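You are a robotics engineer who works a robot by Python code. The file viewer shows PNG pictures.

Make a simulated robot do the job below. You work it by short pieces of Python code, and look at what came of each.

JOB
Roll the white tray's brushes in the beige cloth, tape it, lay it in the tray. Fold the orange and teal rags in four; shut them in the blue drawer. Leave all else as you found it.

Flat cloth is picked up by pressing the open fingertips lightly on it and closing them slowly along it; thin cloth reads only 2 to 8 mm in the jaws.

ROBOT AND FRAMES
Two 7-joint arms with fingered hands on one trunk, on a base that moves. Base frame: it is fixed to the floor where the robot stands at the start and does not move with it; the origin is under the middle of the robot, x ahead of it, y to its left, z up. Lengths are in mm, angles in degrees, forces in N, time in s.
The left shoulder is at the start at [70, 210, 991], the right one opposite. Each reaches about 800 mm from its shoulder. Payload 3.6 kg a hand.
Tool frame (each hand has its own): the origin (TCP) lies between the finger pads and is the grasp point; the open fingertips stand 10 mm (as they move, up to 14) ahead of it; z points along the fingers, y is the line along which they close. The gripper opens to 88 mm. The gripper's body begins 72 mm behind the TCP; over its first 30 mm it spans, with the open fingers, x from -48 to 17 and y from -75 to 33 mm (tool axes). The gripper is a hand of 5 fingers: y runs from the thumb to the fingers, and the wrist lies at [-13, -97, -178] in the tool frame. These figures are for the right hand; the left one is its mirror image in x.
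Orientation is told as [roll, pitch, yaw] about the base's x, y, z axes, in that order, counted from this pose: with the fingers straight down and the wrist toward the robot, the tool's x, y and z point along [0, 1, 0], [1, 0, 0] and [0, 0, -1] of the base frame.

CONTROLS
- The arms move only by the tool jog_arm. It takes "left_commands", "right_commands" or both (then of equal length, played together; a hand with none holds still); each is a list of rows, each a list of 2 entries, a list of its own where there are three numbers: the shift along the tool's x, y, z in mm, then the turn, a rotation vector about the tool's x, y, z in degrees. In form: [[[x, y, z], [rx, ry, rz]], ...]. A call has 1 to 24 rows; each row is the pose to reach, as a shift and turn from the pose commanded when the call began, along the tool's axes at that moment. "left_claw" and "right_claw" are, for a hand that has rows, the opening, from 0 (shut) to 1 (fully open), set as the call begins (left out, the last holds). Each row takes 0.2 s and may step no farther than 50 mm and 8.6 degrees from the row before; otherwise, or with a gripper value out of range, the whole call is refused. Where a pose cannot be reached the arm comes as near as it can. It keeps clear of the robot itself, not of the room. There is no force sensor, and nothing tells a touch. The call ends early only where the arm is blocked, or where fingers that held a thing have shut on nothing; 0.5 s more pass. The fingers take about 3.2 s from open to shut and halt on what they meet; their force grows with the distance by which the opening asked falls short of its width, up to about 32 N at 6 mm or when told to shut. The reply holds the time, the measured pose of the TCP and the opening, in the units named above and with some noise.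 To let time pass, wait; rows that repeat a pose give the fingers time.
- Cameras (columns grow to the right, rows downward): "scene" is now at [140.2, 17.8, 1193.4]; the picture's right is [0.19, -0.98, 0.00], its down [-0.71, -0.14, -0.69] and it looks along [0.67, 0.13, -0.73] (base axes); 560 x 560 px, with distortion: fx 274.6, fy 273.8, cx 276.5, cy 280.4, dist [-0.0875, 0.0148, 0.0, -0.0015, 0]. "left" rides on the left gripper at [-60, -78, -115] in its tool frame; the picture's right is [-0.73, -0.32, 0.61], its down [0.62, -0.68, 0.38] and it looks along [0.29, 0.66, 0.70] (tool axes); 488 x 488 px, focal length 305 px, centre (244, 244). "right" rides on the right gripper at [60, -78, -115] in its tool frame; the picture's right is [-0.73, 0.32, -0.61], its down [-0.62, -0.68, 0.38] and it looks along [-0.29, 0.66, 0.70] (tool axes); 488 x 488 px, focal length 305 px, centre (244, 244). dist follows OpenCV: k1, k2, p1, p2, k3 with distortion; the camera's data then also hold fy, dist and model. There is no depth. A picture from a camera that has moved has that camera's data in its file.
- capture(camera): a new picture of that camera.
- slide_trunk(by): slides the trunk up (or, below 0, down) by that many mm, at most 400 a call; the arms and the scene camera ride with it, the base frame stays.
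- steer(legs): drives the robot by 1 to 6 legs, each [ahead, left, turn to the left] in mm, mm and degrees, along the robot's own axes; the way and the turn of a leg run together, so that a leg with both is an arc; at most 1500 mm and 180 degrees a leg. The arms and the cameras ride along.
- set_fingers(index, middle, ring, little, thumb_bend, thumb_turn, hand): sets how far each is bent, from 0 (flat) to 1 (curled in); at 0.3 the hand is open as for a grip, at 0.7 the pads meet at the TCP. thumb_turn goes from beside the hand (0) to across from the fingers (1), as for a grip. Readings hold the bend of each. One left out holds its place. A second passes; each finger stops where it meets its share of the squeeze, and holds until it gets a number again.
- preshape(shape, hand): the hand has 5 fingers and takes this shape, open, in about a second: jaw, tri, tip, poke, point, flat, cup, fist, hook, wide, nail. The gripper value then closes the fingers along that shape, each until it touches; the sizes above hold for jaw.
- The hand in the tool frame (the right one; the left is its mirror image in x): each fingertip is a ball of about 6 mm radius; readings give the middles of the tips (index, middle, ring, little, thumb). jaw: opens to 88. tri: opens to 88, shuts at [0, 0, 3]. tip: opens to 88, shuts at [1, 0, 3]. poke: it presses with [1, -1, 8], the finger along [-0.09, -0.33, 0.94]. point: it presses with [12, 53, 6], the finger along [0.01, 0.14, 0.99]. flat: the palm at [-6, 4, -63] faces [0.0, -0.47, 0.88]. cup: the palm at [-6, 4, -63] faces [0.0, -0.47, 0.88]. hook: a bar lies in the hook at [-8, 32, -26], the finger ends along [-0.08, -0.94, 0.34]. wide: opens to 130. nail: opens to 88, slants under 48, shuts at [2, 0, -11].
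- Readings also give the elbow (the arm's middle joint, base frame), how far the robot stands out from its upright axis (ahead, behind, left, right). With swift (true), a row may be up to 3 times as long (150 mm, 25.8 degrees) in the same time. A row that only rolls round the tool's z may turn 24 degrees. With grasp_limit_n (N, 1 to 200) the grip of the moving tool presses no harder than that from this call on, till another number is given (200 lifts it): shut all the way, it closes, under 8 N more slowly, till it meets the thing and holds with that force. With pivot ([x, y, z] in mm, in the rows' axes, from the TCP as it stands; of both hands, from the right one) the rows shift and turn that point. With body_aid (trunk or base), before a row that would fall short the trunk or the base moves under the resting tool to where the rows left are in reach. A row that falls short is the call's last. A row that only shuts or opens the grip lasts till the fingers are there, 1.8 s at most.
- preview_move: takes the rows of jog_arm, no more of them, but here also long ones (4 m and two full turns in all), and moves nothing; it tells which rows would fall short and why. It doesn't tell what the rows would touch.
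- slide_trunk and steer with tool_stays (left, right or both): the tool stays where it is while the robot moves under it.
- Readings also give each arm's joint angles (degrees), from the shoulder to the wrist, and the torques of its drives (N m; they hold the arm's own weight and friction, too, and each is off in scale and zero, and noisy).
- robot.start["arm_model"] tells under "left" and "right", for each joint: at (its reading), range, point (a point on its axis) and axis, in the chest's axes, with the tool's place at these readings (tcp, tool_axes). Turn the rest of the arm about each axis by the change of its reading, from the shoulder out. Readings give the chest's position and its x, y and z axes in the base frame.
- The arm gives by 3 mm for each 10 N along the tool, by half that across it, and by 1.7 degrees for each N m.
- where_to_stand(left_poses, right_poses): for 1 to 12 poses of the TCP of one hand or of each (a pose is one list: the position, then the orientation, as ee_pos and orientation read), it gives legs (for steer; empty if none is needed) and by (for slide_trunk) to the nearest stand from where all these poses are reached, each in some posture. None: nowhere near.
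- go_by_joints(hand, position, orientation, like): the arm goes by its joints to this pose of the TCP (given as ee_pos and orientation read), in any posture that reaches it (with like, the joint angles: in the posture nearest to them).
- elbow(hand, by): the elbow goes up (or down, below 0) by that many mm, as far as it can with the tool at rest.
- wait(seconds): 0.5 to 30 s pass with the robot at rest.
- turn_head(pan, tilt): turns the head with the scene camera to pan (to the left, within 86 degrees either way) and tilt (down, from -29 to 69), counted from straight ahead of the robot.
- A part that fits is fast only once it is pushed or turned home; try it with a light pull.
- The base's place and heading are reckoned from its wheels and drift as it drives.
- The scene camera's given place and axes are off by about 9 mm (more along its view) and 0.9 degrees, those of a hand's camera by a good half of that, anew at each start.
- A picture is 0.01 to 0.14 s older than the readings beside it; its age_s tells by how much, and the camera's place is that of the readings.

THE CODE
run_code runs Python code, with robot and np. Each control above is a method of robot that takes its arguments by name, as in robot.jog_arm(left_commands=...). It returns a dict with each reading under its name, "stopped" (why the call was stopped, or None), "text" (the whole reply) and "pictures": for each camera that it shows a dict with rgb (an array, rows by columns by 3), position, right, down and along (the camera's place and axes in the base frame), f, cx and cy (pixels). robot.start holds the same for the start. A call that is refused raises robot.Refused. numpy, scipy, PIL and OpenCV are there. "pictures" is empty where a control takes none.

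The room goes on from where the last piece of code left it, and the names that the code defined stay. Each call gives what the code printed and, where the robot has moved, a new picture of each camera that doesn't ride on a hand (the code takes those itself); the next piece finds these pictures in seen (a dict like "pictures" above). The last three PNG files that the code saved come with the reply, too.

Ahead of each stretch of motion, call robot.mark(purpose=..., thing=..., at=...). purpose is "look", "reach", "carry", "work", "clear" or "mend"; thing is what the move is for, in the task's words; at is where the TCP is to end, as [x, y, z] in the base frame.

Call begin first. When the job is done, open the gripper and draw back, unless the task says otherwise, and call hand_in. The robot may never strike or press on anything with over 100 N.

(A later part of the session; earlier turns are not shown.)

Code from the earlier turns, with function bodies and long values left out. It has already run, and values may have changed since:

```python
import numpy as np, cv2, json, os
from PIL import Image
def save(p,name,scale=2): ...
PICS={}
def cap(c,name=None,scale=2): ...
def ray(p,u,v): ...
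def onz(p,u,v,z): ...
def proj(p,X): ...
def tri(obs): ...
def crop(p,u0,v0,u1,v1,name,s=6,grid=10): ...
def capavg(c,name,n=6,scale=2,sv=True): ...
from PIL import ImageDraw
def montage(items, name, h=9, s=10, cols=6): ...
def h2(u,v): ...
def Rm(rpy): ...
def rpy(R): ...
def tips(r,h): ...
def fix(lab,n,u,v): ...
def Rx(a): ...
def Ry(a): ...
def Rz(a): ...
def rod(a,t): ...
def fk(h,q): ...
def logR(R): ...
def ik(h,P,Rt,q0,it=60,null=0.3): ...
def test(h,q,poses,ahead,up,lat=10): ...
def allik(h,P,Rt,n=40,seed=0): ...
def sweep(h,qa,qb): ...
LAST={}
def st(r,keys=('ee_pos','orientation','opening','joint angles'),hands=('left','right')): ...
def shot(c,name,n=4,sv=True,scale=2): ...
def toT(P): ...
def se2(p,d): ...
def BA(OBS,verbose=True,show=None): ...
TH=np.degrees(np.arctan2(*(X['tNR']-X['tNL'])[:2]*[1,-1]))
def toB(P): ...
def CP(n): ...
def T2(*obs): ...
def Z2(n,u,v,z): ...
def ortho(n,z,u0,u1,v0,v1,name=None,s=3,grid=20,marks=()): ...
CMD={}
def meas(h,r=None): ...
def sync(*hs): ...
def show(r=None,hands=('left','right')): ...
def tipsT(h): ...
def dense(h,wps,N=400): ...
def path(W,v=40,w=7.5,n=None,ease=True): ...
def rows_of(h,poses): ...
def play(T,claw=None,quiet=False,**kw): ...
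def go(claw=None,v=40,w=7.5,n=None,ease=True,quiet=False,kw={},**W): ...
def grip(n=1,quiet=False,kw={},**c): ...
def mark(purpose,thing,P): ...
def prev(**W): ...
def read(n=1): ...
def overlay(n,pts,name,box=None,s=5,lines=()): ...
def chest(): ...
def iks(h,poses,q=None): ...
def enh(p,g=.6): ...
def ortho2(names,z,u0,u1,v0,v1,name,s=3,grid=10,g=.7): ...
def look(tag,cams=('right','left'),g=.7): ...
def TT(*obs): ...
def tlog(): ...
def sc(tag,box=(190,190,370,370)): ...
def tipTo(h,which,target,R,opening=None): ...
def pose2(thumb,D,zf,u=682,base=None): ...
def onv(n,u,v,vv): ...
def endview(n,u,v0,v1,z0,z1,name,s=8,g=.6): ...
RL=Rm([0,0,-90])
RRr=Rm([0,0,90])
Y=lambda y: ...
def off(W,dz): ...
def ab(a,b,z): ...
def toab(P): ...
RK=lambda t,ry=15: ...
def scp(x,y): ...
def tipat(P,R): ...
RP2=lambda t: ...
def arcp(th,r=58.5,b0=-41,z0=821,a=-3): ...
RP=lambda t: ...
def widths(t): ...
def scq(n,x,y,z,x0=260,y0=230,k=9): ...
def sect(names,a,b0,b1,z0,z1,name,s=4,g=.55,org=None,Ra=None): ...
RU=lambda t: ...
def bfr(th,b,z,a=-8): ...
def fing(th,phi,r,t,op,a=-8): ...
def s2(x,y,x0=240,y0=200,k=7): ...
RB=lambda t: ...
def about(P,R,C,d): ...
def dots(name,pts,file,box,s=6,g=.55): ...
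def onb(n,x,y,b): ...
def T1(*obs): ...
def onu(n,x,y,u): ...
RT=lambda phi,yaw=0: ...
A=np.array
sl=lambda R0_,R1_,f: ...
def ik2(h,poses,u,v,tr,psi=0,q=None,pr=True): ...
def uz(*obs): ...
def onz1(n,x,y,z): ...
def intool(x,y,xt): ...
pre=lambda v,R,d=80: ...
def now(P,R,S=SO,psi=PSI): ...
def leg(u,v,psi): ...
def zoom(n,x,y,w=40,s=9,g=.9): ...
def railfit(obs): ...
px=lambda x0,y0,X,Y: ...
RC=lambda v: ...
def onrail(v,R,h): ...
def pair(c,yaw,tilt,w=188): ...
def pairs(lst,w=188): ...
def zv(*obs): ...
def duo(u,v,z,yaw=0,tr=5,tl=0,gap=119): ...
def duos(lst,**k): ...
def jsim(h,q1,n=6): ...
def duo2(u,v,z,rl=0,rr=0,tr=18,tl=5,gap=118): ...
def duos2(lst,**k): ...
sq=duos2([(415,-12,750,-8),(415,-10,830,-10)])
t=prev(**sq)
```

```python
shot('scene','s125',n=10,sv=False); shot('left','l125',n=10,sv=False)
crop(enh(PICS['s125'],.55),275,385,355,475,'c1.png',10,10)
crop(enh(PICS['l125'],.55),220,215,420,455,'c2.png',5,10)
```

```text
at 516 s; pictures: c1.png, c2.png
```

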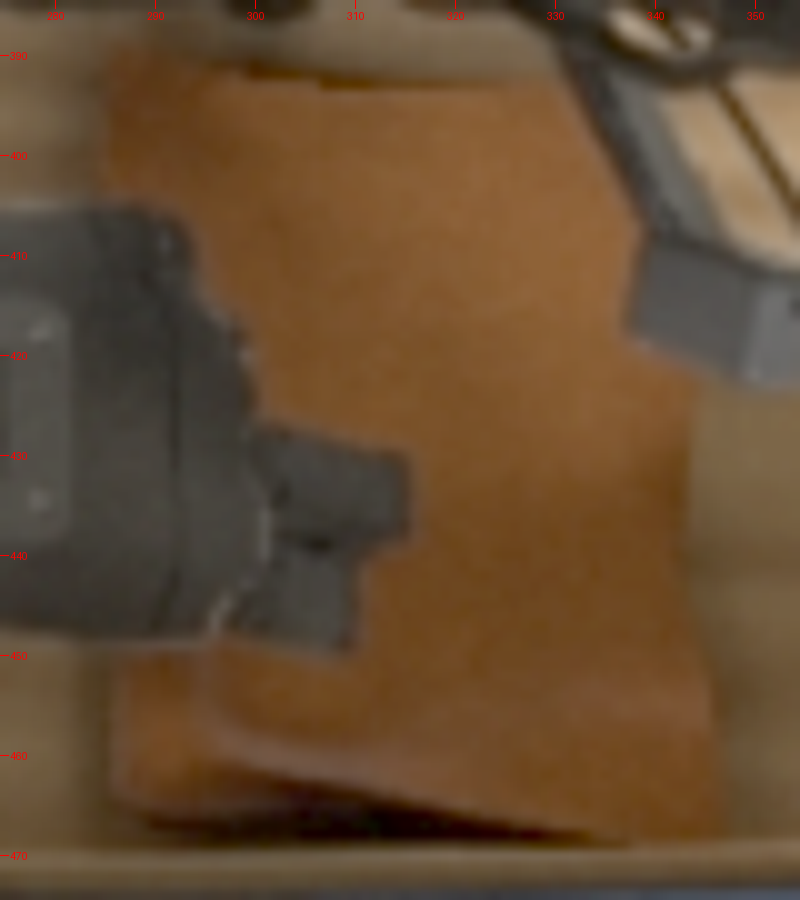

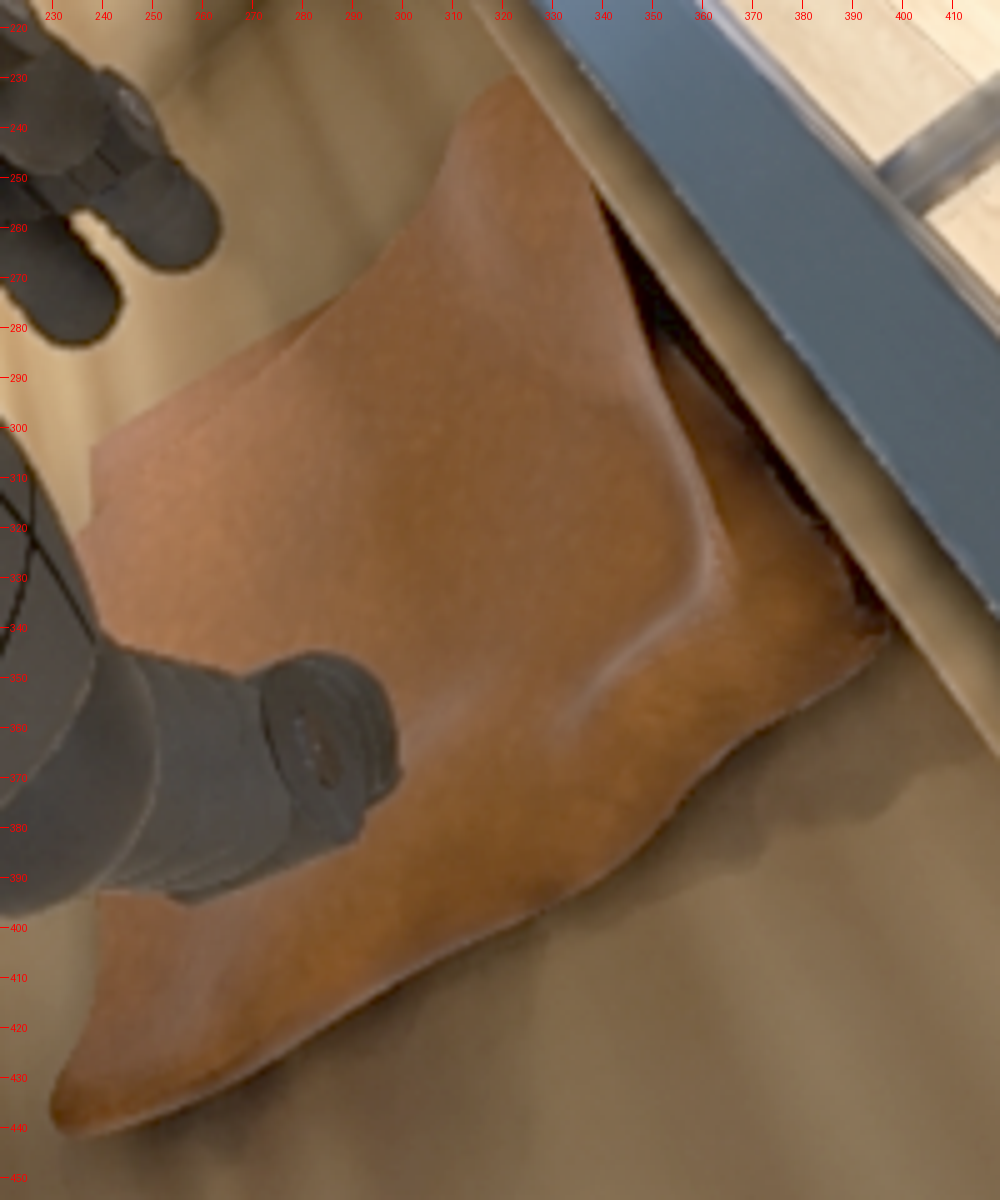

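```python
print('hump',T1(('l125',361,333),('s125',297,459)))
print('near spine corner',T1(('l125',396,341),('s125',286.5,465)))
print('far spine corner',T1(('l125',230,437),('s125',285,389.5),('r125',*h2(266,660))))
print('near free corner',T1(('l125',321,229),('s125',347,468)))
print(onz1('l125',237.5,303,705),onz1('l125',235,322,707))
print('back wall',Z2('r124',678,358,701),Z2('r124',598,740,701),Z2('r123',618,333,701))
```

```text
hump (array([350.1, -29.8, 710.7]), [3.1, 3.1])
near spine corner (array([334.8,  -8.6, 714.3]), [0.7, 0.7])
far spine corner (array([491.5, -10.2, 726.6]), [1.2, 2.8, 1.7])
near free corner (array([ 329. , -130.5,  721.8]), [1.8, 1.8])
[ 466. -149.  705.] [ 474.8 -126.4  707. ]
back wall [579.8 245.6 701. ] [581.  -13.5 701. ] [582.9 244.9 701. ]
at 516 s; pictures: none, as the robot has not moved
```

```python
print('teal back left',[onu('r109',*h2(276,948),u) for u in (805,810,815)],T2(('r109',276,948),('r111',300,955),('r110',310,965)))
print('teal R corners',T2(('r115',724,251),('s115',657,349)),T2(('r115',761,235),('s115',669,319)))
print('teal front left',T2(('l115',216,331),('s115',438,356)))
R45=RT(46)
pr=lambda v,d: (A([798,v,1269.])-R45[:,2]*d,R45)
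WT=dict(right=[(A([560,-30,900.]),Rz(65)@RT(8)),(A([640,-65,1010.]),RT(25,32)),(A([700,-84,1180.]),RT(40,8)),(A([725,-84,1290.]),R45),pr(-84,45)],
        left=[(A([450,30,890.]),Rz(-70)@RT(6)),(A([570,80,1010.]),RT(25,-38)),(A([680,103,1180.]),RT(40,-10)),(A([725,103,1290.]),R45),pr(103,45)])
print(prev(**WT)[:600])
iks('right',WT['right']); iks('left',WT['left'])
```

```text
teal back left [array([ 805. ,  128.9, 1133.8]), array([ 810. ,  125.3, 1127.1]), array([ 815. ,  121.8, 1120.3])] (array([ 802.2,  131.2, 1138.3]), [0.3, 0.1, 0.3])
teal R corners (array([ 787.6,  -97.3, 1109.8]), [0.1, 0.1]) (array([ 810.6, -110.7, 1132. ]), [0.4, 0.4])
teal front left (array([ 786.7,  130.3, 1104.2]), [0.1, 0.1])
right hand would fall short: row 2, 3, 4, 5 (row 2: joint 6, 7 at its end (1 is at the shoulder); short by 29.0 mm and 7.0 degrees; another posture of the arm reaches the last pose; with body_aid the robot looks for a place from which the rows are in reach)
left fingertips at the last pose, as now bent (base frame): [[752.0, 252.0, 1317.0], [748.0, 267.0, 1318.0], [687.0, 268.0, 1328.0], [681.0, 276.0, 1331.0], [711.0, 252.0, 1278.0]]
right fingertips at the last pose, as now bent (base frame): [[778.0, 84.0, 1321.0], [780.0, 69.0, 1322.0], [725.0, 45.0, 1331.0], [722.0, 34.0, 1334.0], [741.0,
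   right [560. -30. 900.] q [  35.   32.  -42.  114. -120.   69.  168.] err 0.0 0.0 elbow [ 337. -351.  964.] wrist [ 520. -145. 1063.]
   right [ 640.  -65. 1010.] q [  25.    5.  -11.  120. -154.   81.  172.] err 2.6 1.4 elbow [ 321. -222.  907.] wrist [ 508. -164. 1124.]
   right [ 700.  -84. 1180.] q [  45.   -5.   -2.  115. -164.   81.  172.] err 16.7 13.0 elbow [ 402. -177.  976.] wrist [ 530. -178. 1239.]
   right [ 725.  -84. 1290.] q [  63.   -3.   -1.  103. -164.   81.  172.] err 24.0 20.0 elbow [ 451. -185. 1057.] wrist [ 549. -181. 1333.]
   right [ 765.6  -84.  1300.3] q [  68.   -2.   -3.   91. -164.   75.  172.] err 21.6 19.1 elbow [ 461. -189. 1085.] wrist [ 589. -176. 1347.]
   left [450.  30. 890.] q [ 64.  49. -88. 133.  52. -48.  20.] err 0.0 0.0 elbow [ 369.  430. 1075.] wrist [ 423.  142. 1057.]
   left [ 570.   80. 1010.] q [ 64.  57. -70. 134.  35. -50.  50.] err 0.0 0.0 elbow [ 343.  461. 1098.] wrist [ 449.  190. 1130.]
   left [ 680.  103. 1180.] q [103.  47. -89. 121.  29. -67.  79.] err 0.0 0.0 elbow [ 394.  421. 1225.] wrist [ 497.  148. 1254.]
   left [ 725.  103. 1290.] q [120.  36. -96. 104.  36. -69.  81.] err 0.0 0.0 elbow [ 399.  374. 1303.] wrist [ 530.  116. 1344.]
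   left [ 765.6  103.  1300.3] q [115.  32. -90.  93.  35. -65.  74.] err 0.0 0.0 elbow [ 418.  356. 1287.] wrist [ 570.  116. 1354.]
at 516 s; pictures: scene
```

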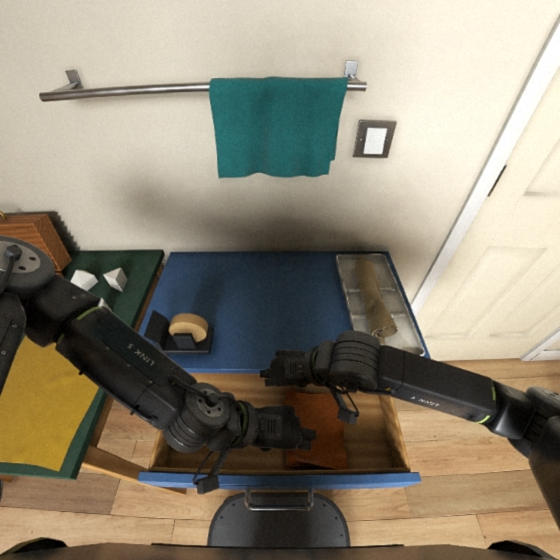

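```python
RtR=RT(48); RtL=RT(58)
PRr=A([798,-84,1269.])-RtR[:,2]*110+A([0,0,-20.]); PRl=A([798,103,1269.])-RtL[:,2]*60
qR=iks('right',[(PRr,RtR)],q=A([105,40,-85,100,30,-65,74.])); print(PRr)
jsim('right',qR,9)
qR2=iks('right',[(PRr,RtR)],q=A([100,40,-85,100,-150,60,-90.])); jsim('right',qR2,9)
```

```text
right [ 716.3  -84.  1322.6] q [123.  35. -95. 103.  38. -69.  80.] err 0.0 0.0 elbow [ 390. -354. 1318.] wrist [ 519.  -97. 1370.]
[ 716.3  -84.  1322.6]
   right [471.  -8. 830.] z [ 0.3  0.  -0.9] cam [377. -86. 919.] elbow [ 323. -378.  975.]
   right [477.  47. 895.] z [ 0.3  0.3 -0.9] cam [401. -67. 958.] elbow [ 358. -375. 1006.]
   right [493.  85. 978.] z [ 0.2  0.6 -0.8] cam [ 425.  -47. 1007.] elbow [ 387. -372. 1043.]
   right [ 528.  104. 1069.] z [ 0.3  0.7 -0.6] cam [ 451.  -26. 1064.] elbow [ 409. -369. 1085.]
   right [ 580.  103. 1155.] z [ 0.4  0.8 -0.5] cam [ 481.   -8. 1127.] elbow [ 423. -366. 1131.]
   right [ 640.   80. 1227.] z [ 0.6  0.7 -0.4] cam [ 514.    4. 1190.] elbow [ 428. -363. 1178.]
   right [ 692.   37. 1279.] z [ 0.8  0.5 -0.4] cam [ 547.    5. 1250.] elbow [ 424. -360. 1227.]
   right [ 722.  -21. 1309.] z [ 0.8  0.3 -0.5] cam [ 572.   -5. 1300.] elbow [ 412. -357. 1274.]
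   right [ 716.  -84. 1323.] z [ 0.7 -0.  -0.7] cam [ 579.  -24. 1342.] elbow [ 390. -354. 1318.]
   right [ 716.3  -84.  1322.6] q [ 132.   34. -106.  103. -139.   65.  -94.] err 0.0 0.0 elbow [ 373. -349. 1346.] wrist [ 519.  -97. 1370.]
   right [471.  -8. 830.] z [ 0.3  0.  -0.9] cam [377. -86. 919.] elbow [ 323. -378.  975.]
   right [540. -14. 869.] z [ 0.7  0.  -0.7] cam [ 448. -114.  936.] elbow [ 361. -374. 1008.]
   right [600. -14. 924.] z [ 0.9  0.2 -0.4] cam [ 525. -128.  988.] elbow [ 392. -370. 1049.]
   right [646.  -9. 988.] z [ 0.9  0.5 -0.1] cam [ 586. -122. 1069.] elbow [ 414. -367. 1096.]
   right [ 676.   -4. 1053.] z [ 0.7  0.7 -0.1] cam [ 617.  -96. 1157.] elbow [ 427. -363. 1146.]
   right [ 696.   -5. 1115.] z [ 0.6  0.8 -0.2] cam [ 620.  -59. 1234.] elbow [ 429. -359. 1199.]
   right [ 710.  -18. 1176.] z [ 0.5  0.7 -0.5] cam [ 606.  -27. 1286.] elbow [ 421. -356. 1251.]
   right [ 718.  -45. 1244.] z [ 0.6  0.4 -0.7] cam [ 590.  -12. 1318.] elbow [ 402. -352. 1301.]
   right [ 716.  -84. 1323.] z [ 0.7 -0.  -0.7] cam [ 579.  -24. 1342.] elbow [ 373. -349. 1346.]
at 516 s; pictures: none, as the robot has not moved
```

```python
mark('reach','teal rag',A([798,-84,1269.]))
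RB_=Rz(TH)@RtR
try:
    r=robot.go_by_joints(hand='right',position=[float(x) for x in toB(PRr)],orientation=[float(x) for x in rpy(RB_)],like=[float(x) for x in qR]); show(r); sync()
except robot.Refused as e: print('refused',e)
print(rpy(RB_),rpy(meas('right')[1]),toT(LAST['right_elbow']))
WL=[(A([450,30,890.]),Rz(-70)@RT(6)),(A([570,85,1010.]),RT(28,-38)),(A([675,108,1180.]),RT(48,-10)),(A([715,104,1280.]),RtL),(PRl,RtL)]
print(prev(left=WL)[:300])
```

```text
t 519.4 stopped None
  left [355.8  -8.3 828.7] [  5.1  -9.7 -90.4] open 44.1 err [-0.2  1.7 -1.3] q [  89   28 -136  136   -1  -30   67]
  right [ 716.7  -83.4 1322.1] [ -0.  -48.2   0.2] open 43.7 err [242.7 -73.4 492.1] q [126  35 -99 104  39 -68  82]
[  0.  -48.   11.8] [ -0.  -48.2   0.2] [ 383.8 -353.8 1328. ]
every row is in reach
left fingertips at the last pose, as now bent (base frame): [[729.0, 251.0, 1322.0], [726.0, 266.0, 1323.0], [664.0, 267.0, 1320.0], [657.0, 275.0, 1322.0], [697.0, 252.0, 1276.0]]
at 519 s; pictures: scene
```

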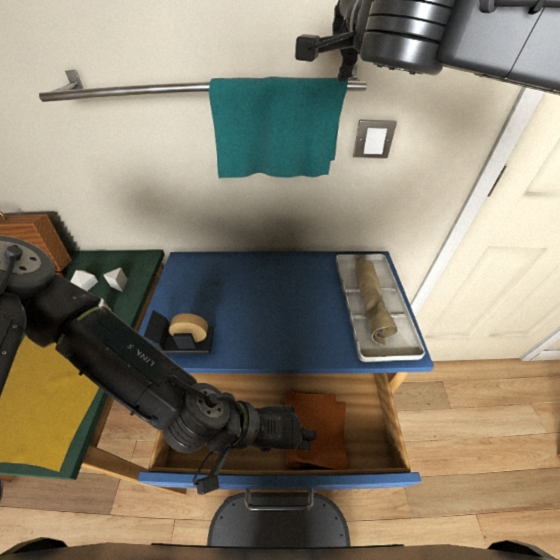

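```python
shot('right','r126',sv=False)
pr2=lambda v,R,d: (A([798,v,1269.])-R[:,2]*d,R)
P0r=CMD['right'][0]; P1r=pr2(-84,RtR,45)[0]
WL=[(A([450,30,890.]),Rz(-70)@RT(6)),(A([570,85,1010.]),RT(28,-38)),(A([675,108,1180.]),RT(48,-10)),(A([715,104,1275.]),RtL),pr2(103,RtL,45)]
WR=[(P0r+(P1r-P0r)*f,RtR) for f in (.1,.3,.55,.8,1)]
go(left=WL,right=WR,n=22,claw={'left':50,'right':50})
look('127',['right','left']); shot('scene','s127',n=10,sv=False)
ortho2(['s127'],712,310,520,-190,30,'c1.png',s=5)
```

```text
t 524.7 stopped None
  left [ 760.2  105.8 1291.9] [ -0.3 -57.9   0.6] open 48.6 err [ 0.4  2.8 -0.9] q [ 121   34 -105  102   18  -65   94]
  right [ 764.2  -84.4 1299.4] [ -0.  -47.6  -0.3] open 49.3 err [-0.4 -0.4  0.3] q [ 121   32 -100   95   35  -63   82]
at 525 s; pictures: scene, r127.png, l127.png, c1.png
```

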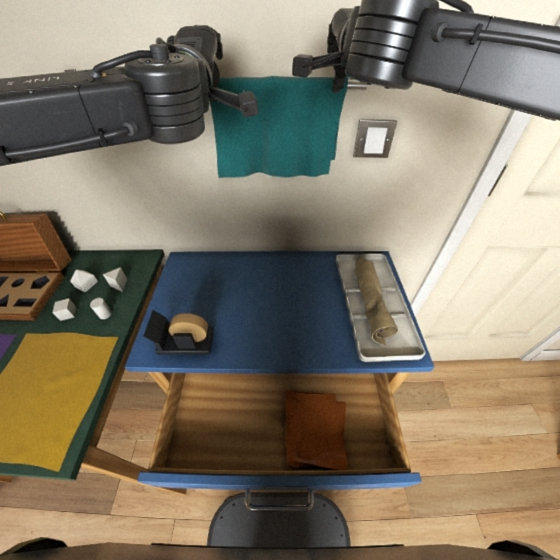

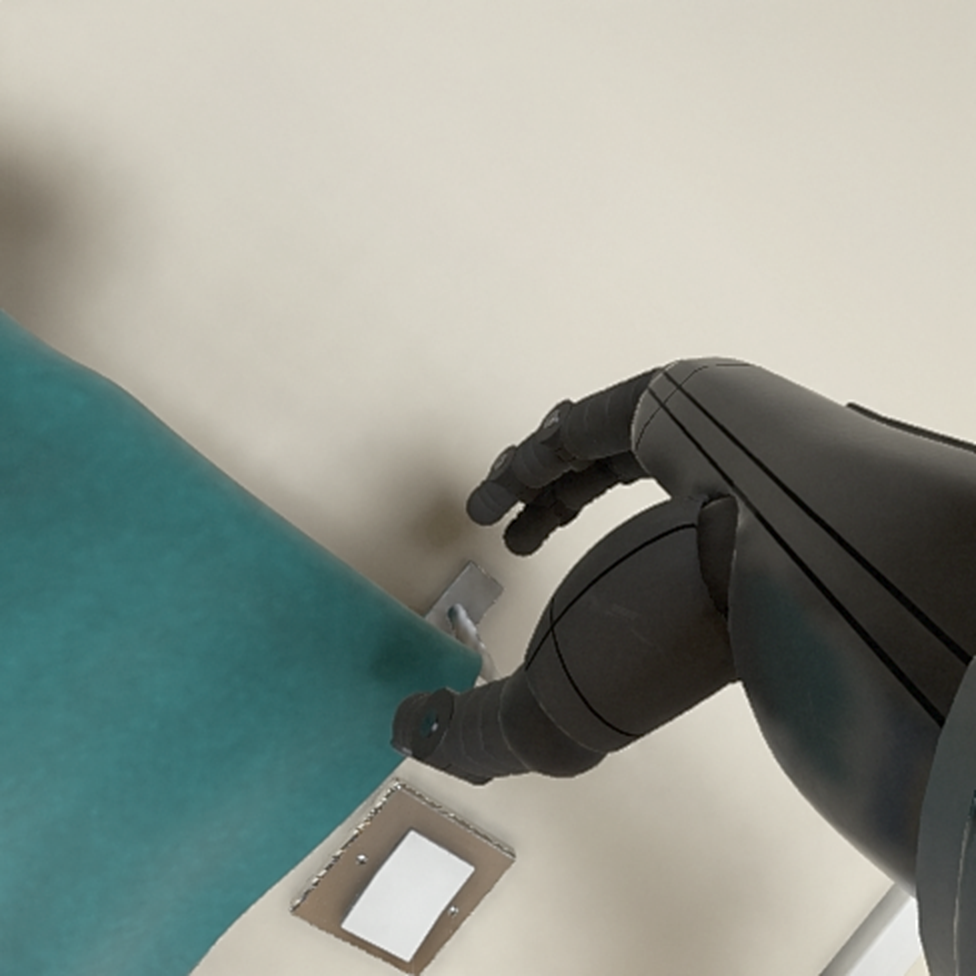

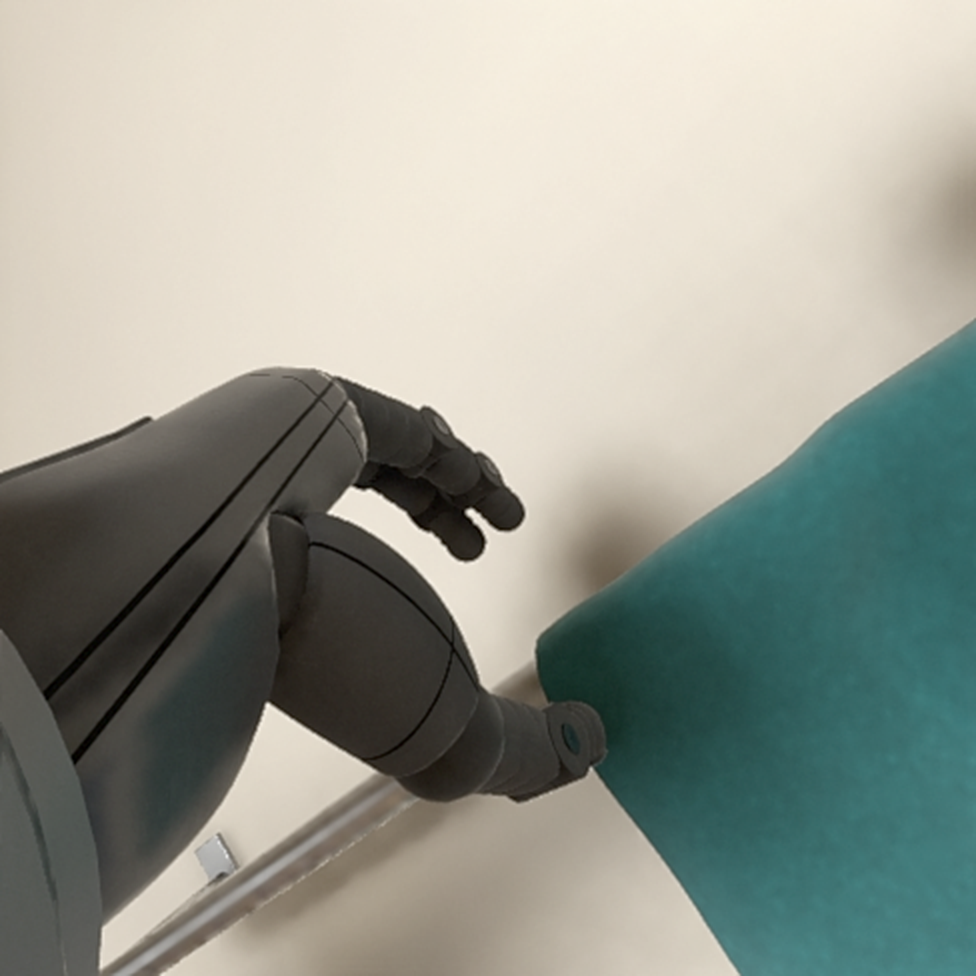

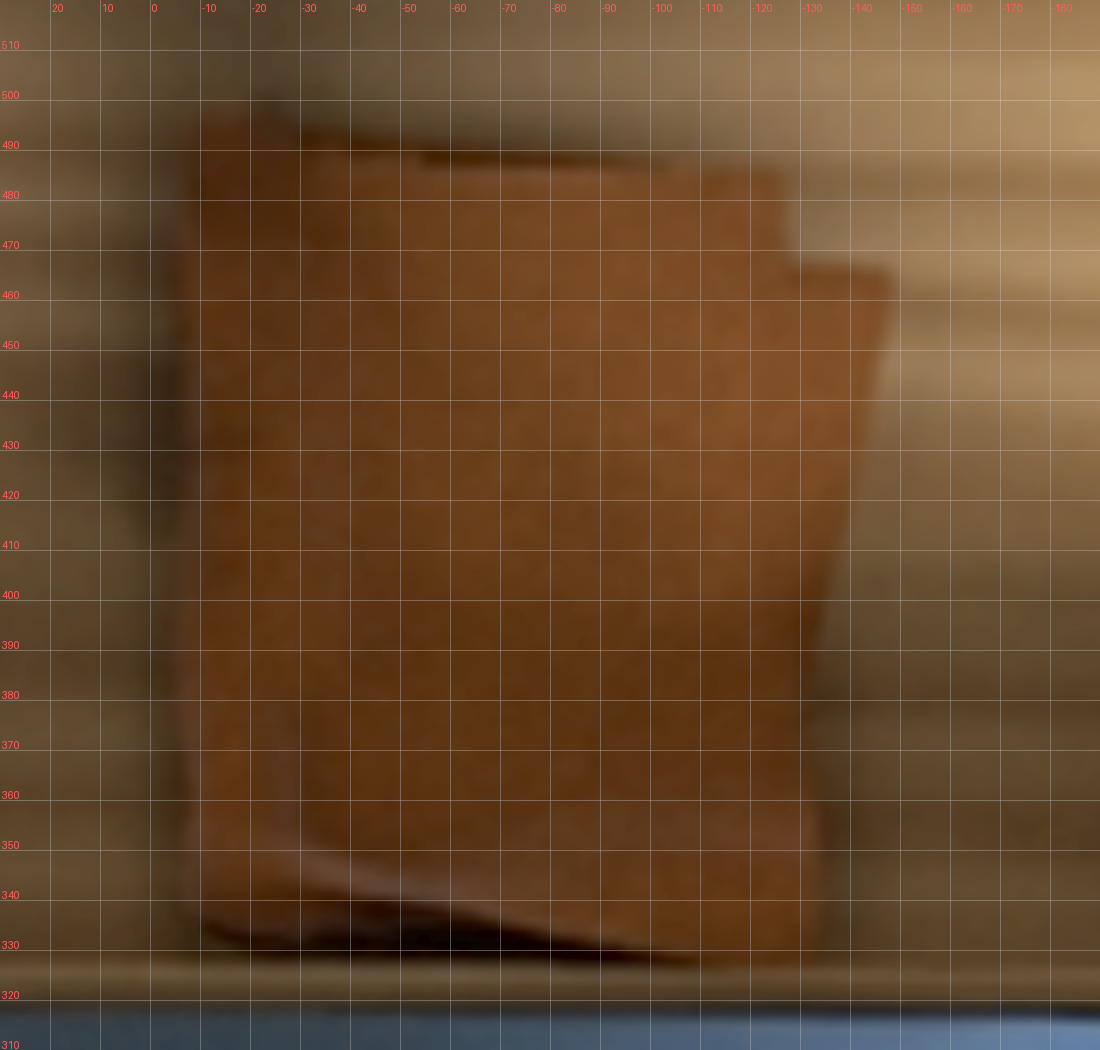

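```python
pts=[('',(798,v,1269)) for v in range(-140,440,20)]
def overlay(n,file,box,s):
    crop(enh(PICS[n],.9),*box,file,s,0); im=Image.open(file).convert('RGB'); d=ImageDraw.Draw(im); p=CP(n)
    for v in range(-144,445,6):
        c=A([798,v,1269.]); w=c-p['position']; nn=A([-w[2],0,w[0]]); nn/=np.linalg.norm(nn)
        for sg in (-1,1):
            X=c+sg*8*nn
            if (X-p['position'])@p['along']<20: continue
            x,y=proj(p,X); X_=(x-box[0]+.5)*s; Y_=(y-box[1]+.5)*s; d.ellipse([X_-1.5,Y_-1.5,X_+1.5,Y_+1.5],fill=(255,0,0))
    im.save(file)
overlay('l127','c1.png',(110,290,310,460),6); overlay('r126','c2.png',(150,270,330,420),6); overlay('s115','c3.png',(180,60,390,110),7)
print(onu('l127',*h2(538,660),796),onu('r127',*h2(480,668),796))
```

```text
[ 796.   123.6 1276.3] [ 796.  -113.4 1279.9]
at 525 s; pictures: c1.png, c2.png, c3.png
```

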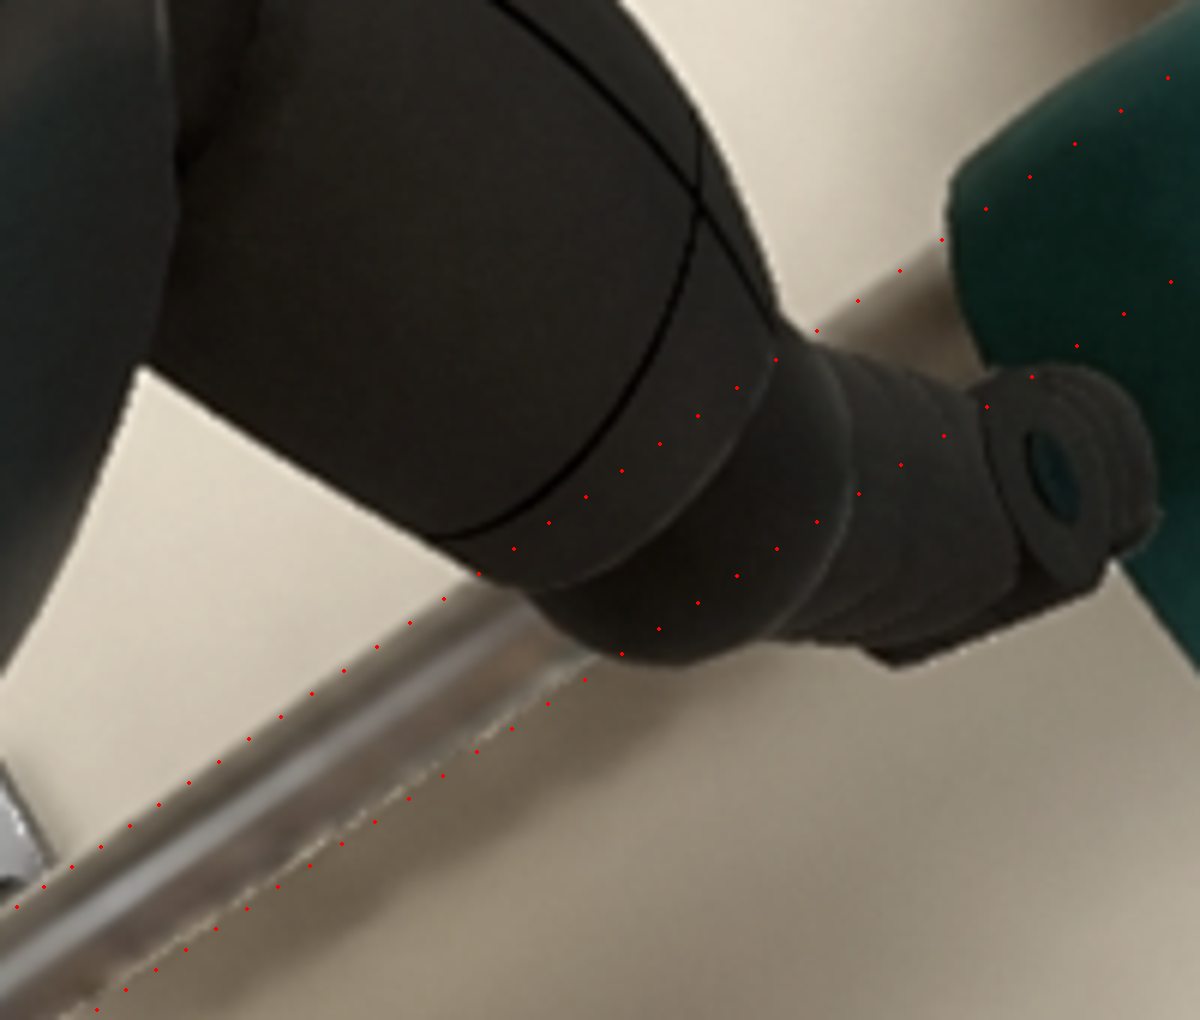

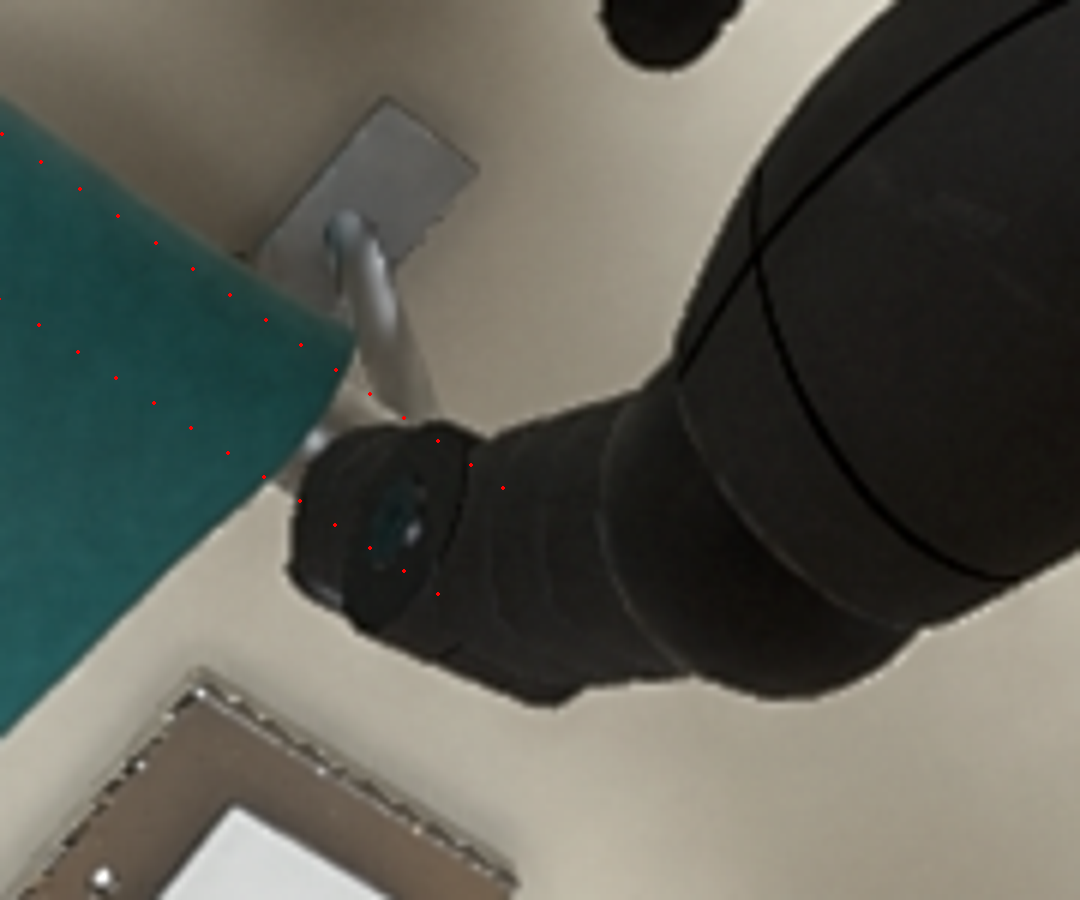

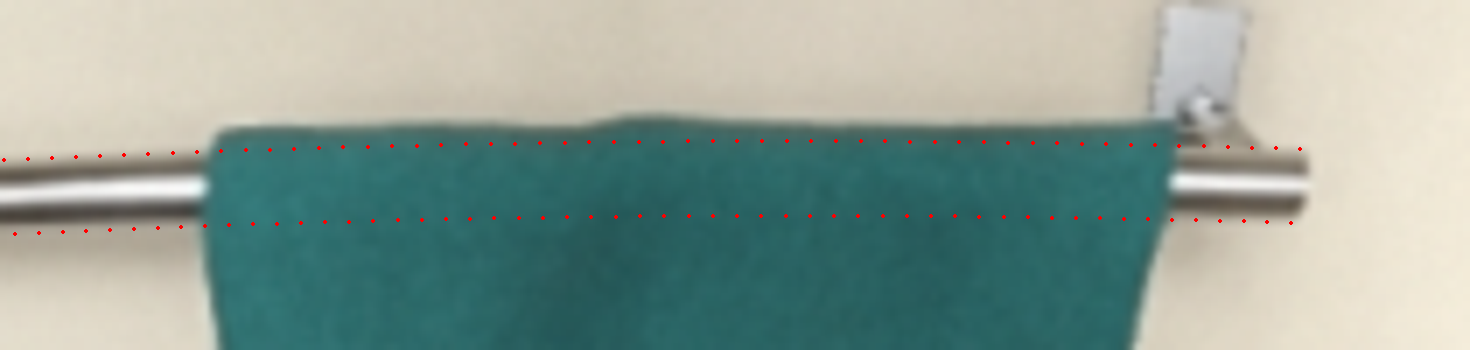

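```python
vr,vl=-88,99
go(right=[onrail(vr,RtR,-2.5)],left=[onrail(vl,RtL,-2.5)],n=6)
grip(left=0,right=0,kw=dict(grasp_limit_n=8))
look('128',['right','left'])
for h in ('right','left'): print((tipsT(h)[[0,1,4]]-RC(0)).round(1))
```

```text
t 526.3 stopped None
  right [ 797.   -88.6 1269.7] [  0.  -47.7  -0.3] open 49.3 err [-0.6 -0.6  0.4] q [ 117   30 -102   89   31  -58   84]
  left [ 797.7  101.1 1268.8] [ -0.3 -57.9   0.6] open 48.6 err [ 0.1  2.1 -0.5] q [ 116   31 -105   94   14  -61   96]
t 529.1 stopped None
  left [ 797.8  101.5 1270.8] [ -0.6 -58.1   0.9] open 5.9 err [0.3 2.5 1.5] q [ 116   31 -105   94   14  -61   96]
  right [ 797.3  -88.7 1271.3] [  0.1 -47.8  -0.4] open 5.0 err [-0.3 -0.7  2. ] q [ 117   30 -102   89   31  -58   84]
[[ 11.6 -79.1   6.9]
 [ 11.2 -95.1   7.8]
 [ -7.9 -89.  -10.9]]
[[ 10.1  90.8   9.1]
 [ 11.5 107.9   8.6]
 [ -5.6 101.5 -12.1]]
at 531 s; pictures: scene, r128.png, l128.png
```

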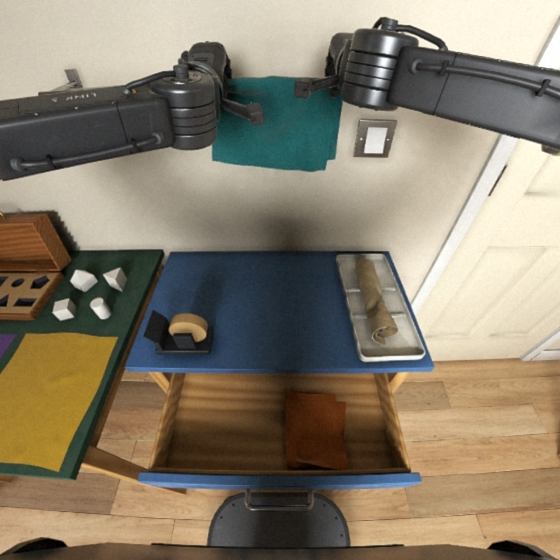

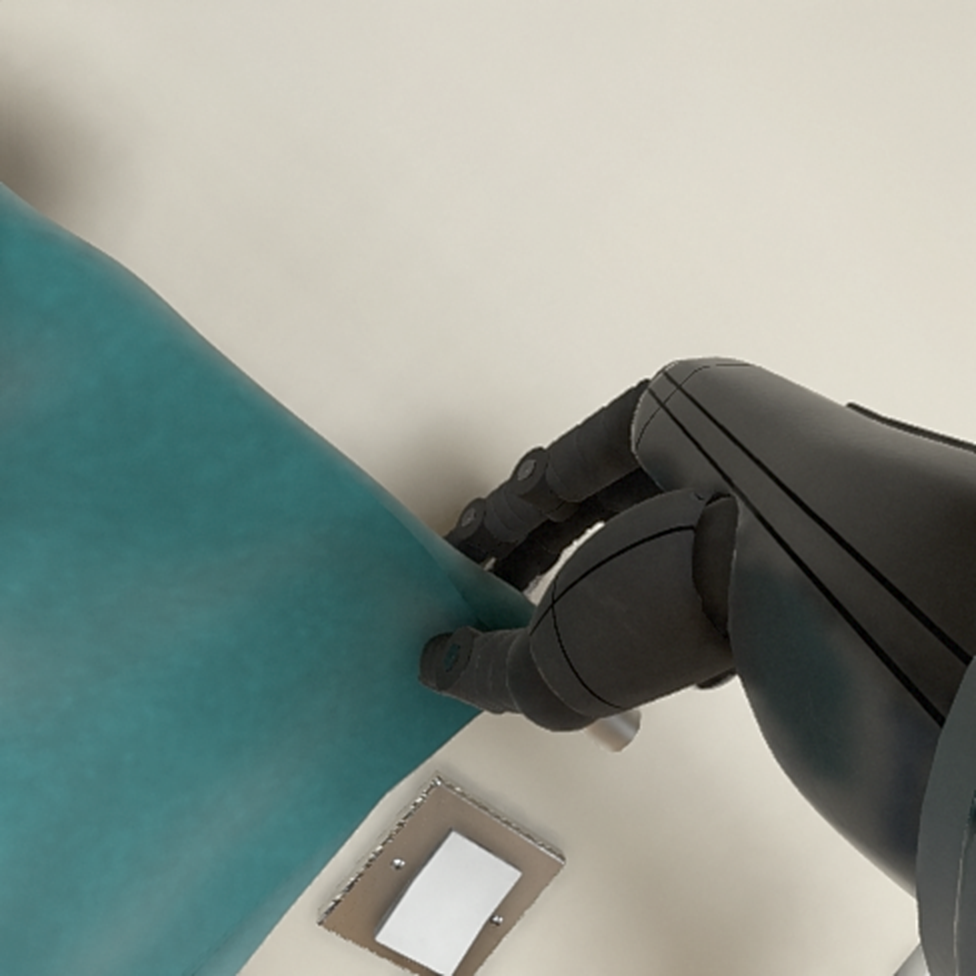

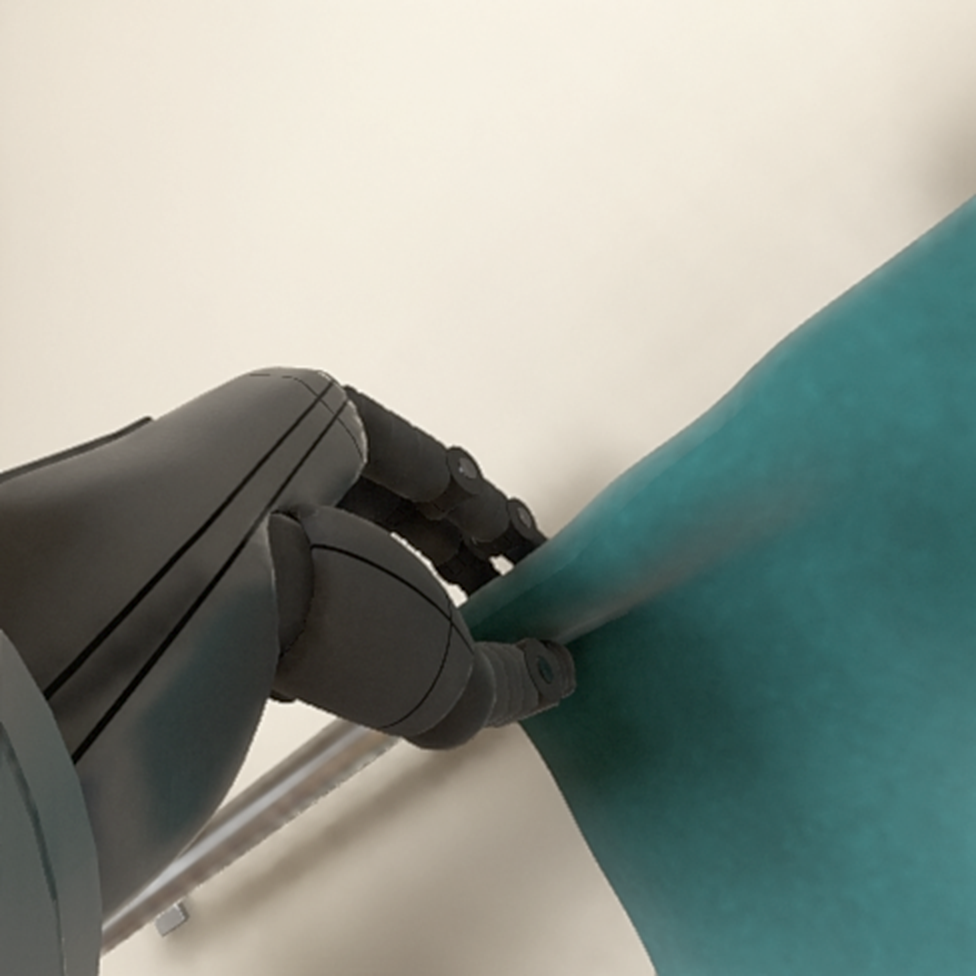

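```python
hs=[-.5,1.5,3.3,5,6.5,7.7,8.7,9.6,10.4,11.1,11.8,12.4,13,13.5,14,14]
mark('work','teal rag',onrail(vr,RtR,14)[0])
play({'right':[onrail(vr,RtR,h) for h in hs],'left':[onrail(vl,RtL,h) for h in hs]})
grip(left=0,right=0,kw=dict(grasp_limit_n=18))
mark('carry','teal rag',A([770,vr,1310.]))
go(right=[(A([770,vr,1310.]),RT(50))],left=[(A([770,vl,1310.]),RT(55))],n=6)
look('129',['right','left']); sc(129,(190,20,390,200))
```

```text
t 534.5 stopped None
  right [ 784.5  -89.  1281. ] [  0.  -47.7  -0.3] open 2.5 err [-0.9 -1.   0.6] q [ 118   31 -101   91   32  -60   83]
  left [ 781.7  100.  1278.9] [ -0.3 -58.    0.5] open 3.1 err [-1.9  1.   0.9] q [ 118   32 -105   97   16  -62   96]
t 535.5 stopped None
  left [ 782.   100.2 1278.2] [ -0.2 -58.    0.5] open 1.3 err [-1.5  1.2  0.2] q [ 118   32 -105   97   16  -62   96]
  right [ 784.8  -88.9 1280.8] [  0.  -47.7  -0.3] open 2.0 err [-0.6 -0.9  0.4] q [ 118   31 -101   91   32  -60   83]
t 538.2 stopped None
  right [ 769.3  -89.3 1310.2] [ -0.  -49.7  -0.2] open 0.0 err [-0.7 -1.3  0.2] q [ 122   32 -100   94   34  -61   82]
  left [ 770.4  100.7 1309.2] [ -0.1 -55.    0.4] open 0.4 err [ 0.4  1.7 -0.8] q [ 122   32 -103   96   25  -62   89]
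at 539 s; pictures: scene, r129.png, l129.png, c1.png
```

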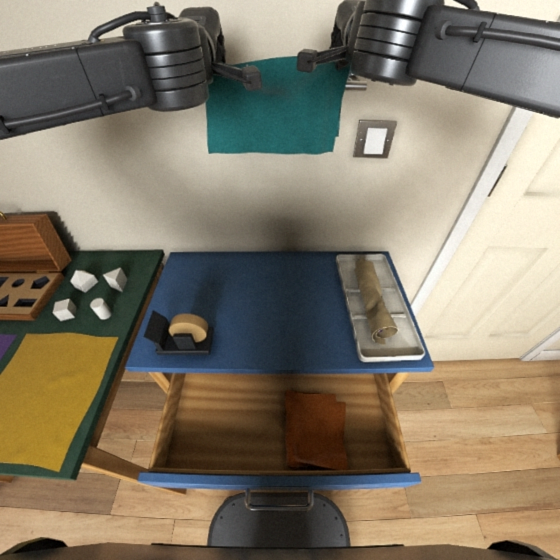

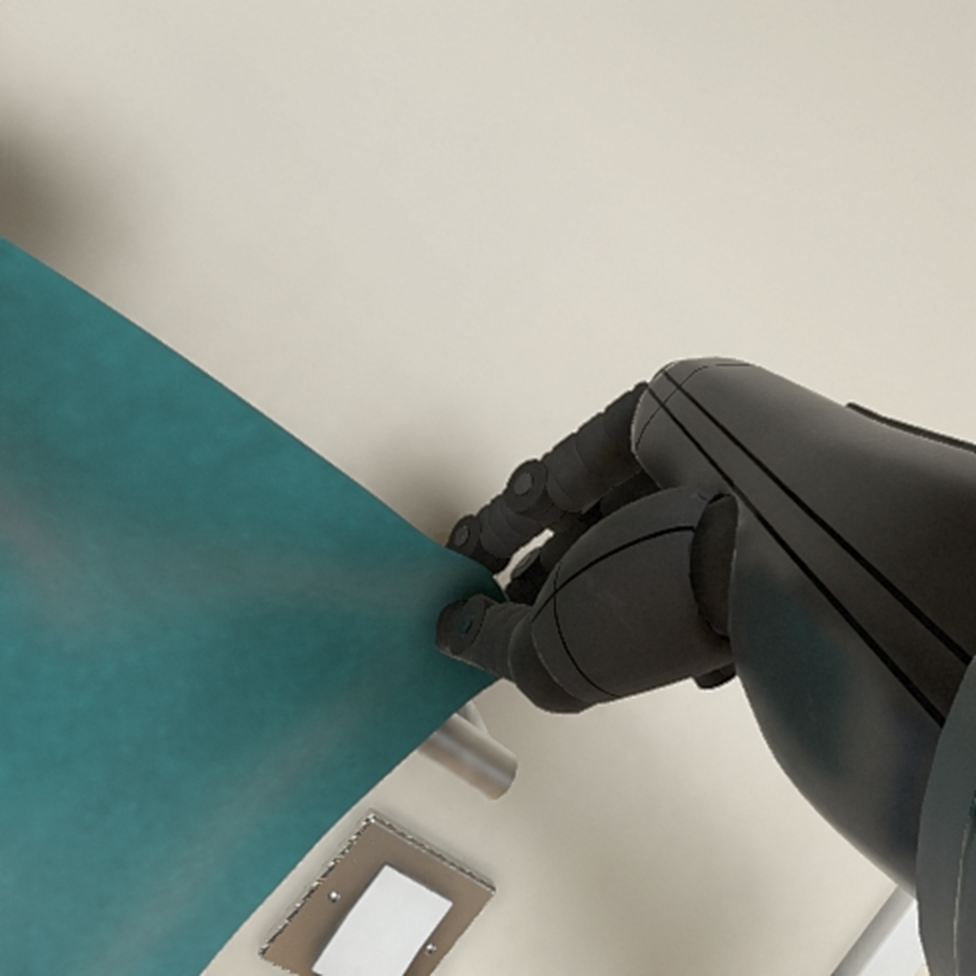

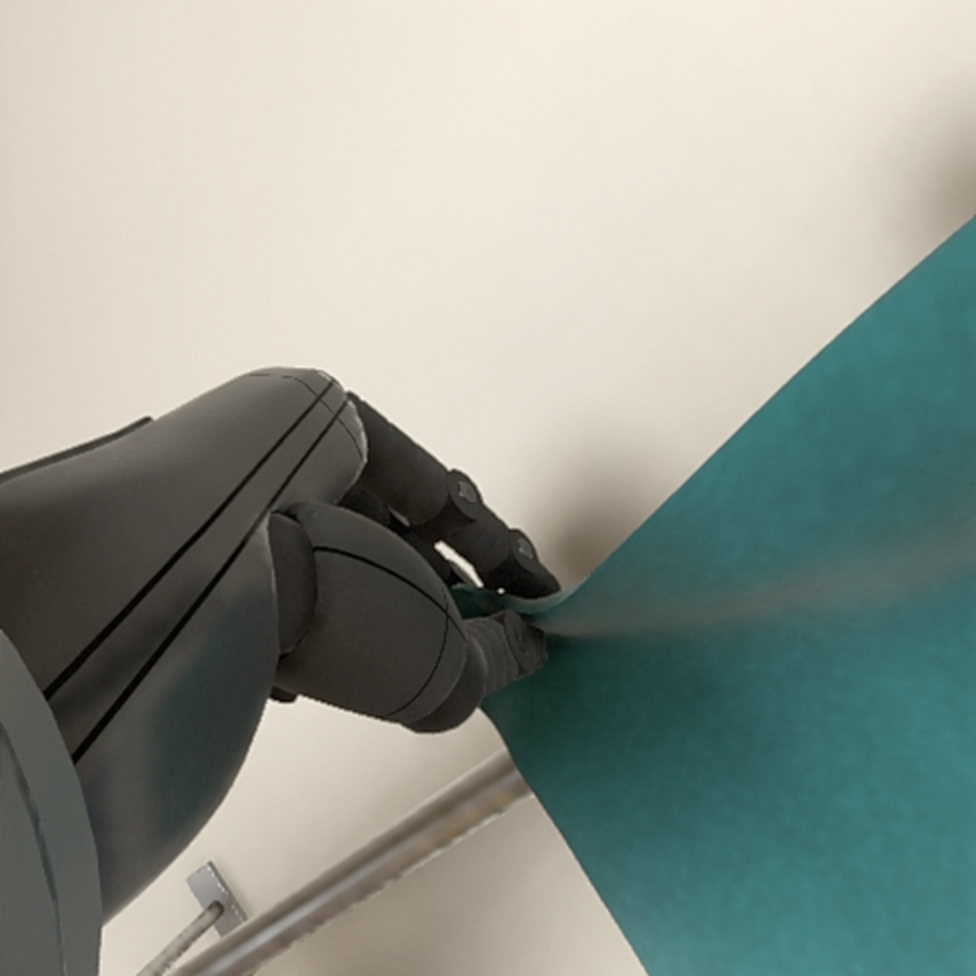

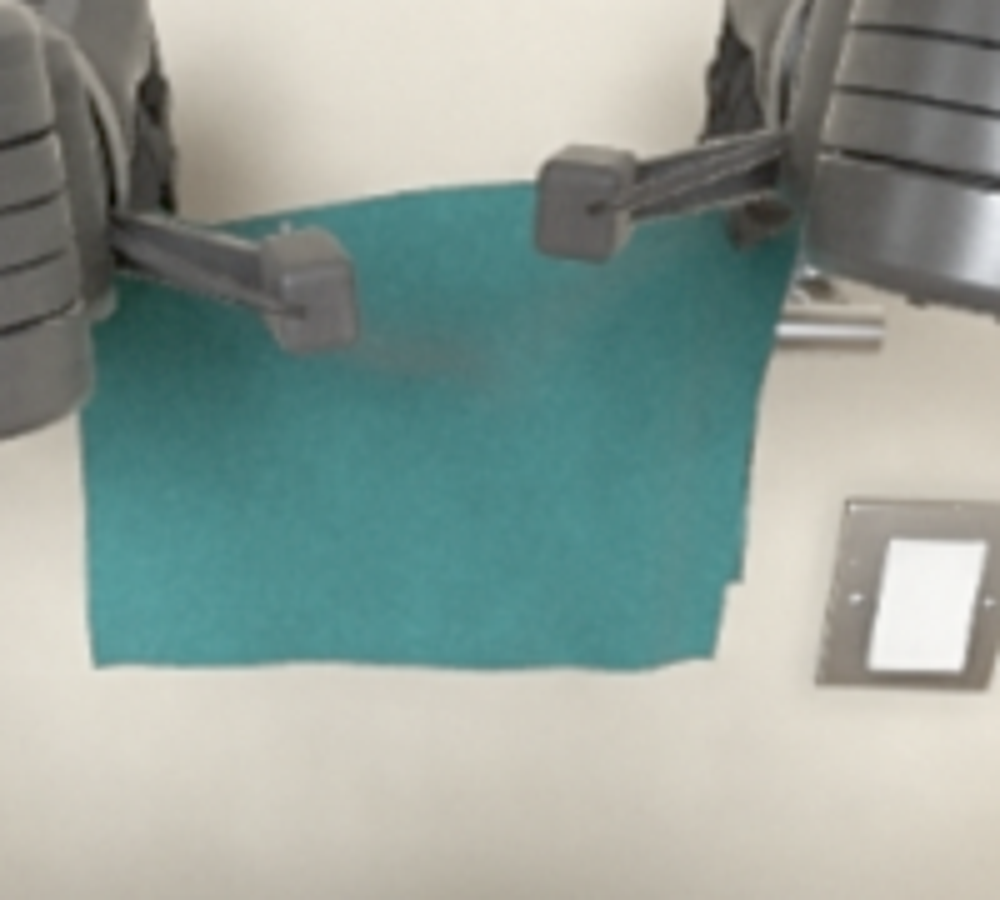

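```python
W=pairs([([748,5.5,1355],0,55),([708,5.5,1388],0,58),([668,5.5,1372],0,58),([680,5,1240],0,55),([712,3,1080],0,46),([726,2,988],0,39)],w=187)
W2=pairs([([704,2,960],0,37),([668,2,927],0,34),([618,2,872],0,28),([574,2,827],0,20),([546,2,816],0,16)],w=187)
RLf=Ry(-5)@RL
Wc=dict(left=[(A([548,96,832.]),RT(16,-3)),(A([595,80,866.]),RT(15,-25)),(A([645,35,866.]),Rz(-65)@RT(5)),(A([665,5,845.]),RLf)],
        right=[(A([548,-92,832.]),RT(16,3)),(A([556,-78,858.]),RT(14,22)),(A([550,-35,862.]),Rz(60)@RT(4)),(A([546,5,845.]),RRr)])
def mduo(u,v,z,rn=0,tf=18,tn=5,yaw=0,gap=119):
    "left is the far hand, right the near one"
    c=A([u,v,z],float); d=Rz(yaw)@A([gap/2,0,0]); return (c-d,Rz(yaw)@Rx(rn)@Ry(-tn)@RRr),(c+d,Rz(yaw)@Ry(-tf)@RL)
def mduos(lst,**k):
    pp=[mduo(*x,**k) for x in lst]; return dict(right=[p[0] for p in pp],left=[p[1] for p in pp])
sq=mduos([(605,5,808,0,5,0),(597,12,922,0,8,0),(470,48,925,0,14,3),(414,60,895),(414,185,828,20),(414,135,776,20),(415,62,717,8)])
full={h:W[h]+W2[h]+Wc[h]+sq[h] for h in W}
print(len(full['left'])); print(prev(**{h:W[h]+W2[h]+Wc[h] for h in W})[:500])
```

```text
22
every row is in reach
left fingertips at the last pose, as now bent (base frame): [[645.0, 137.0, 841.0], [661.0, 141.0, 844.0], [665.0, 149.0, 901.0], [674.0, 152.0, 906.0], [652.0, 148.0, 844.0]]
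right fingertips at the last pose, as now bent (base frame): [[522.0, 117.0, 842.0], [542.0, 121.0, 844.0], [553.0, 116.0, 901.0], [563.0, 117.0, 905.0], [533.0, 109.0, 844.0]]
at 539 s; pictures: scene
```

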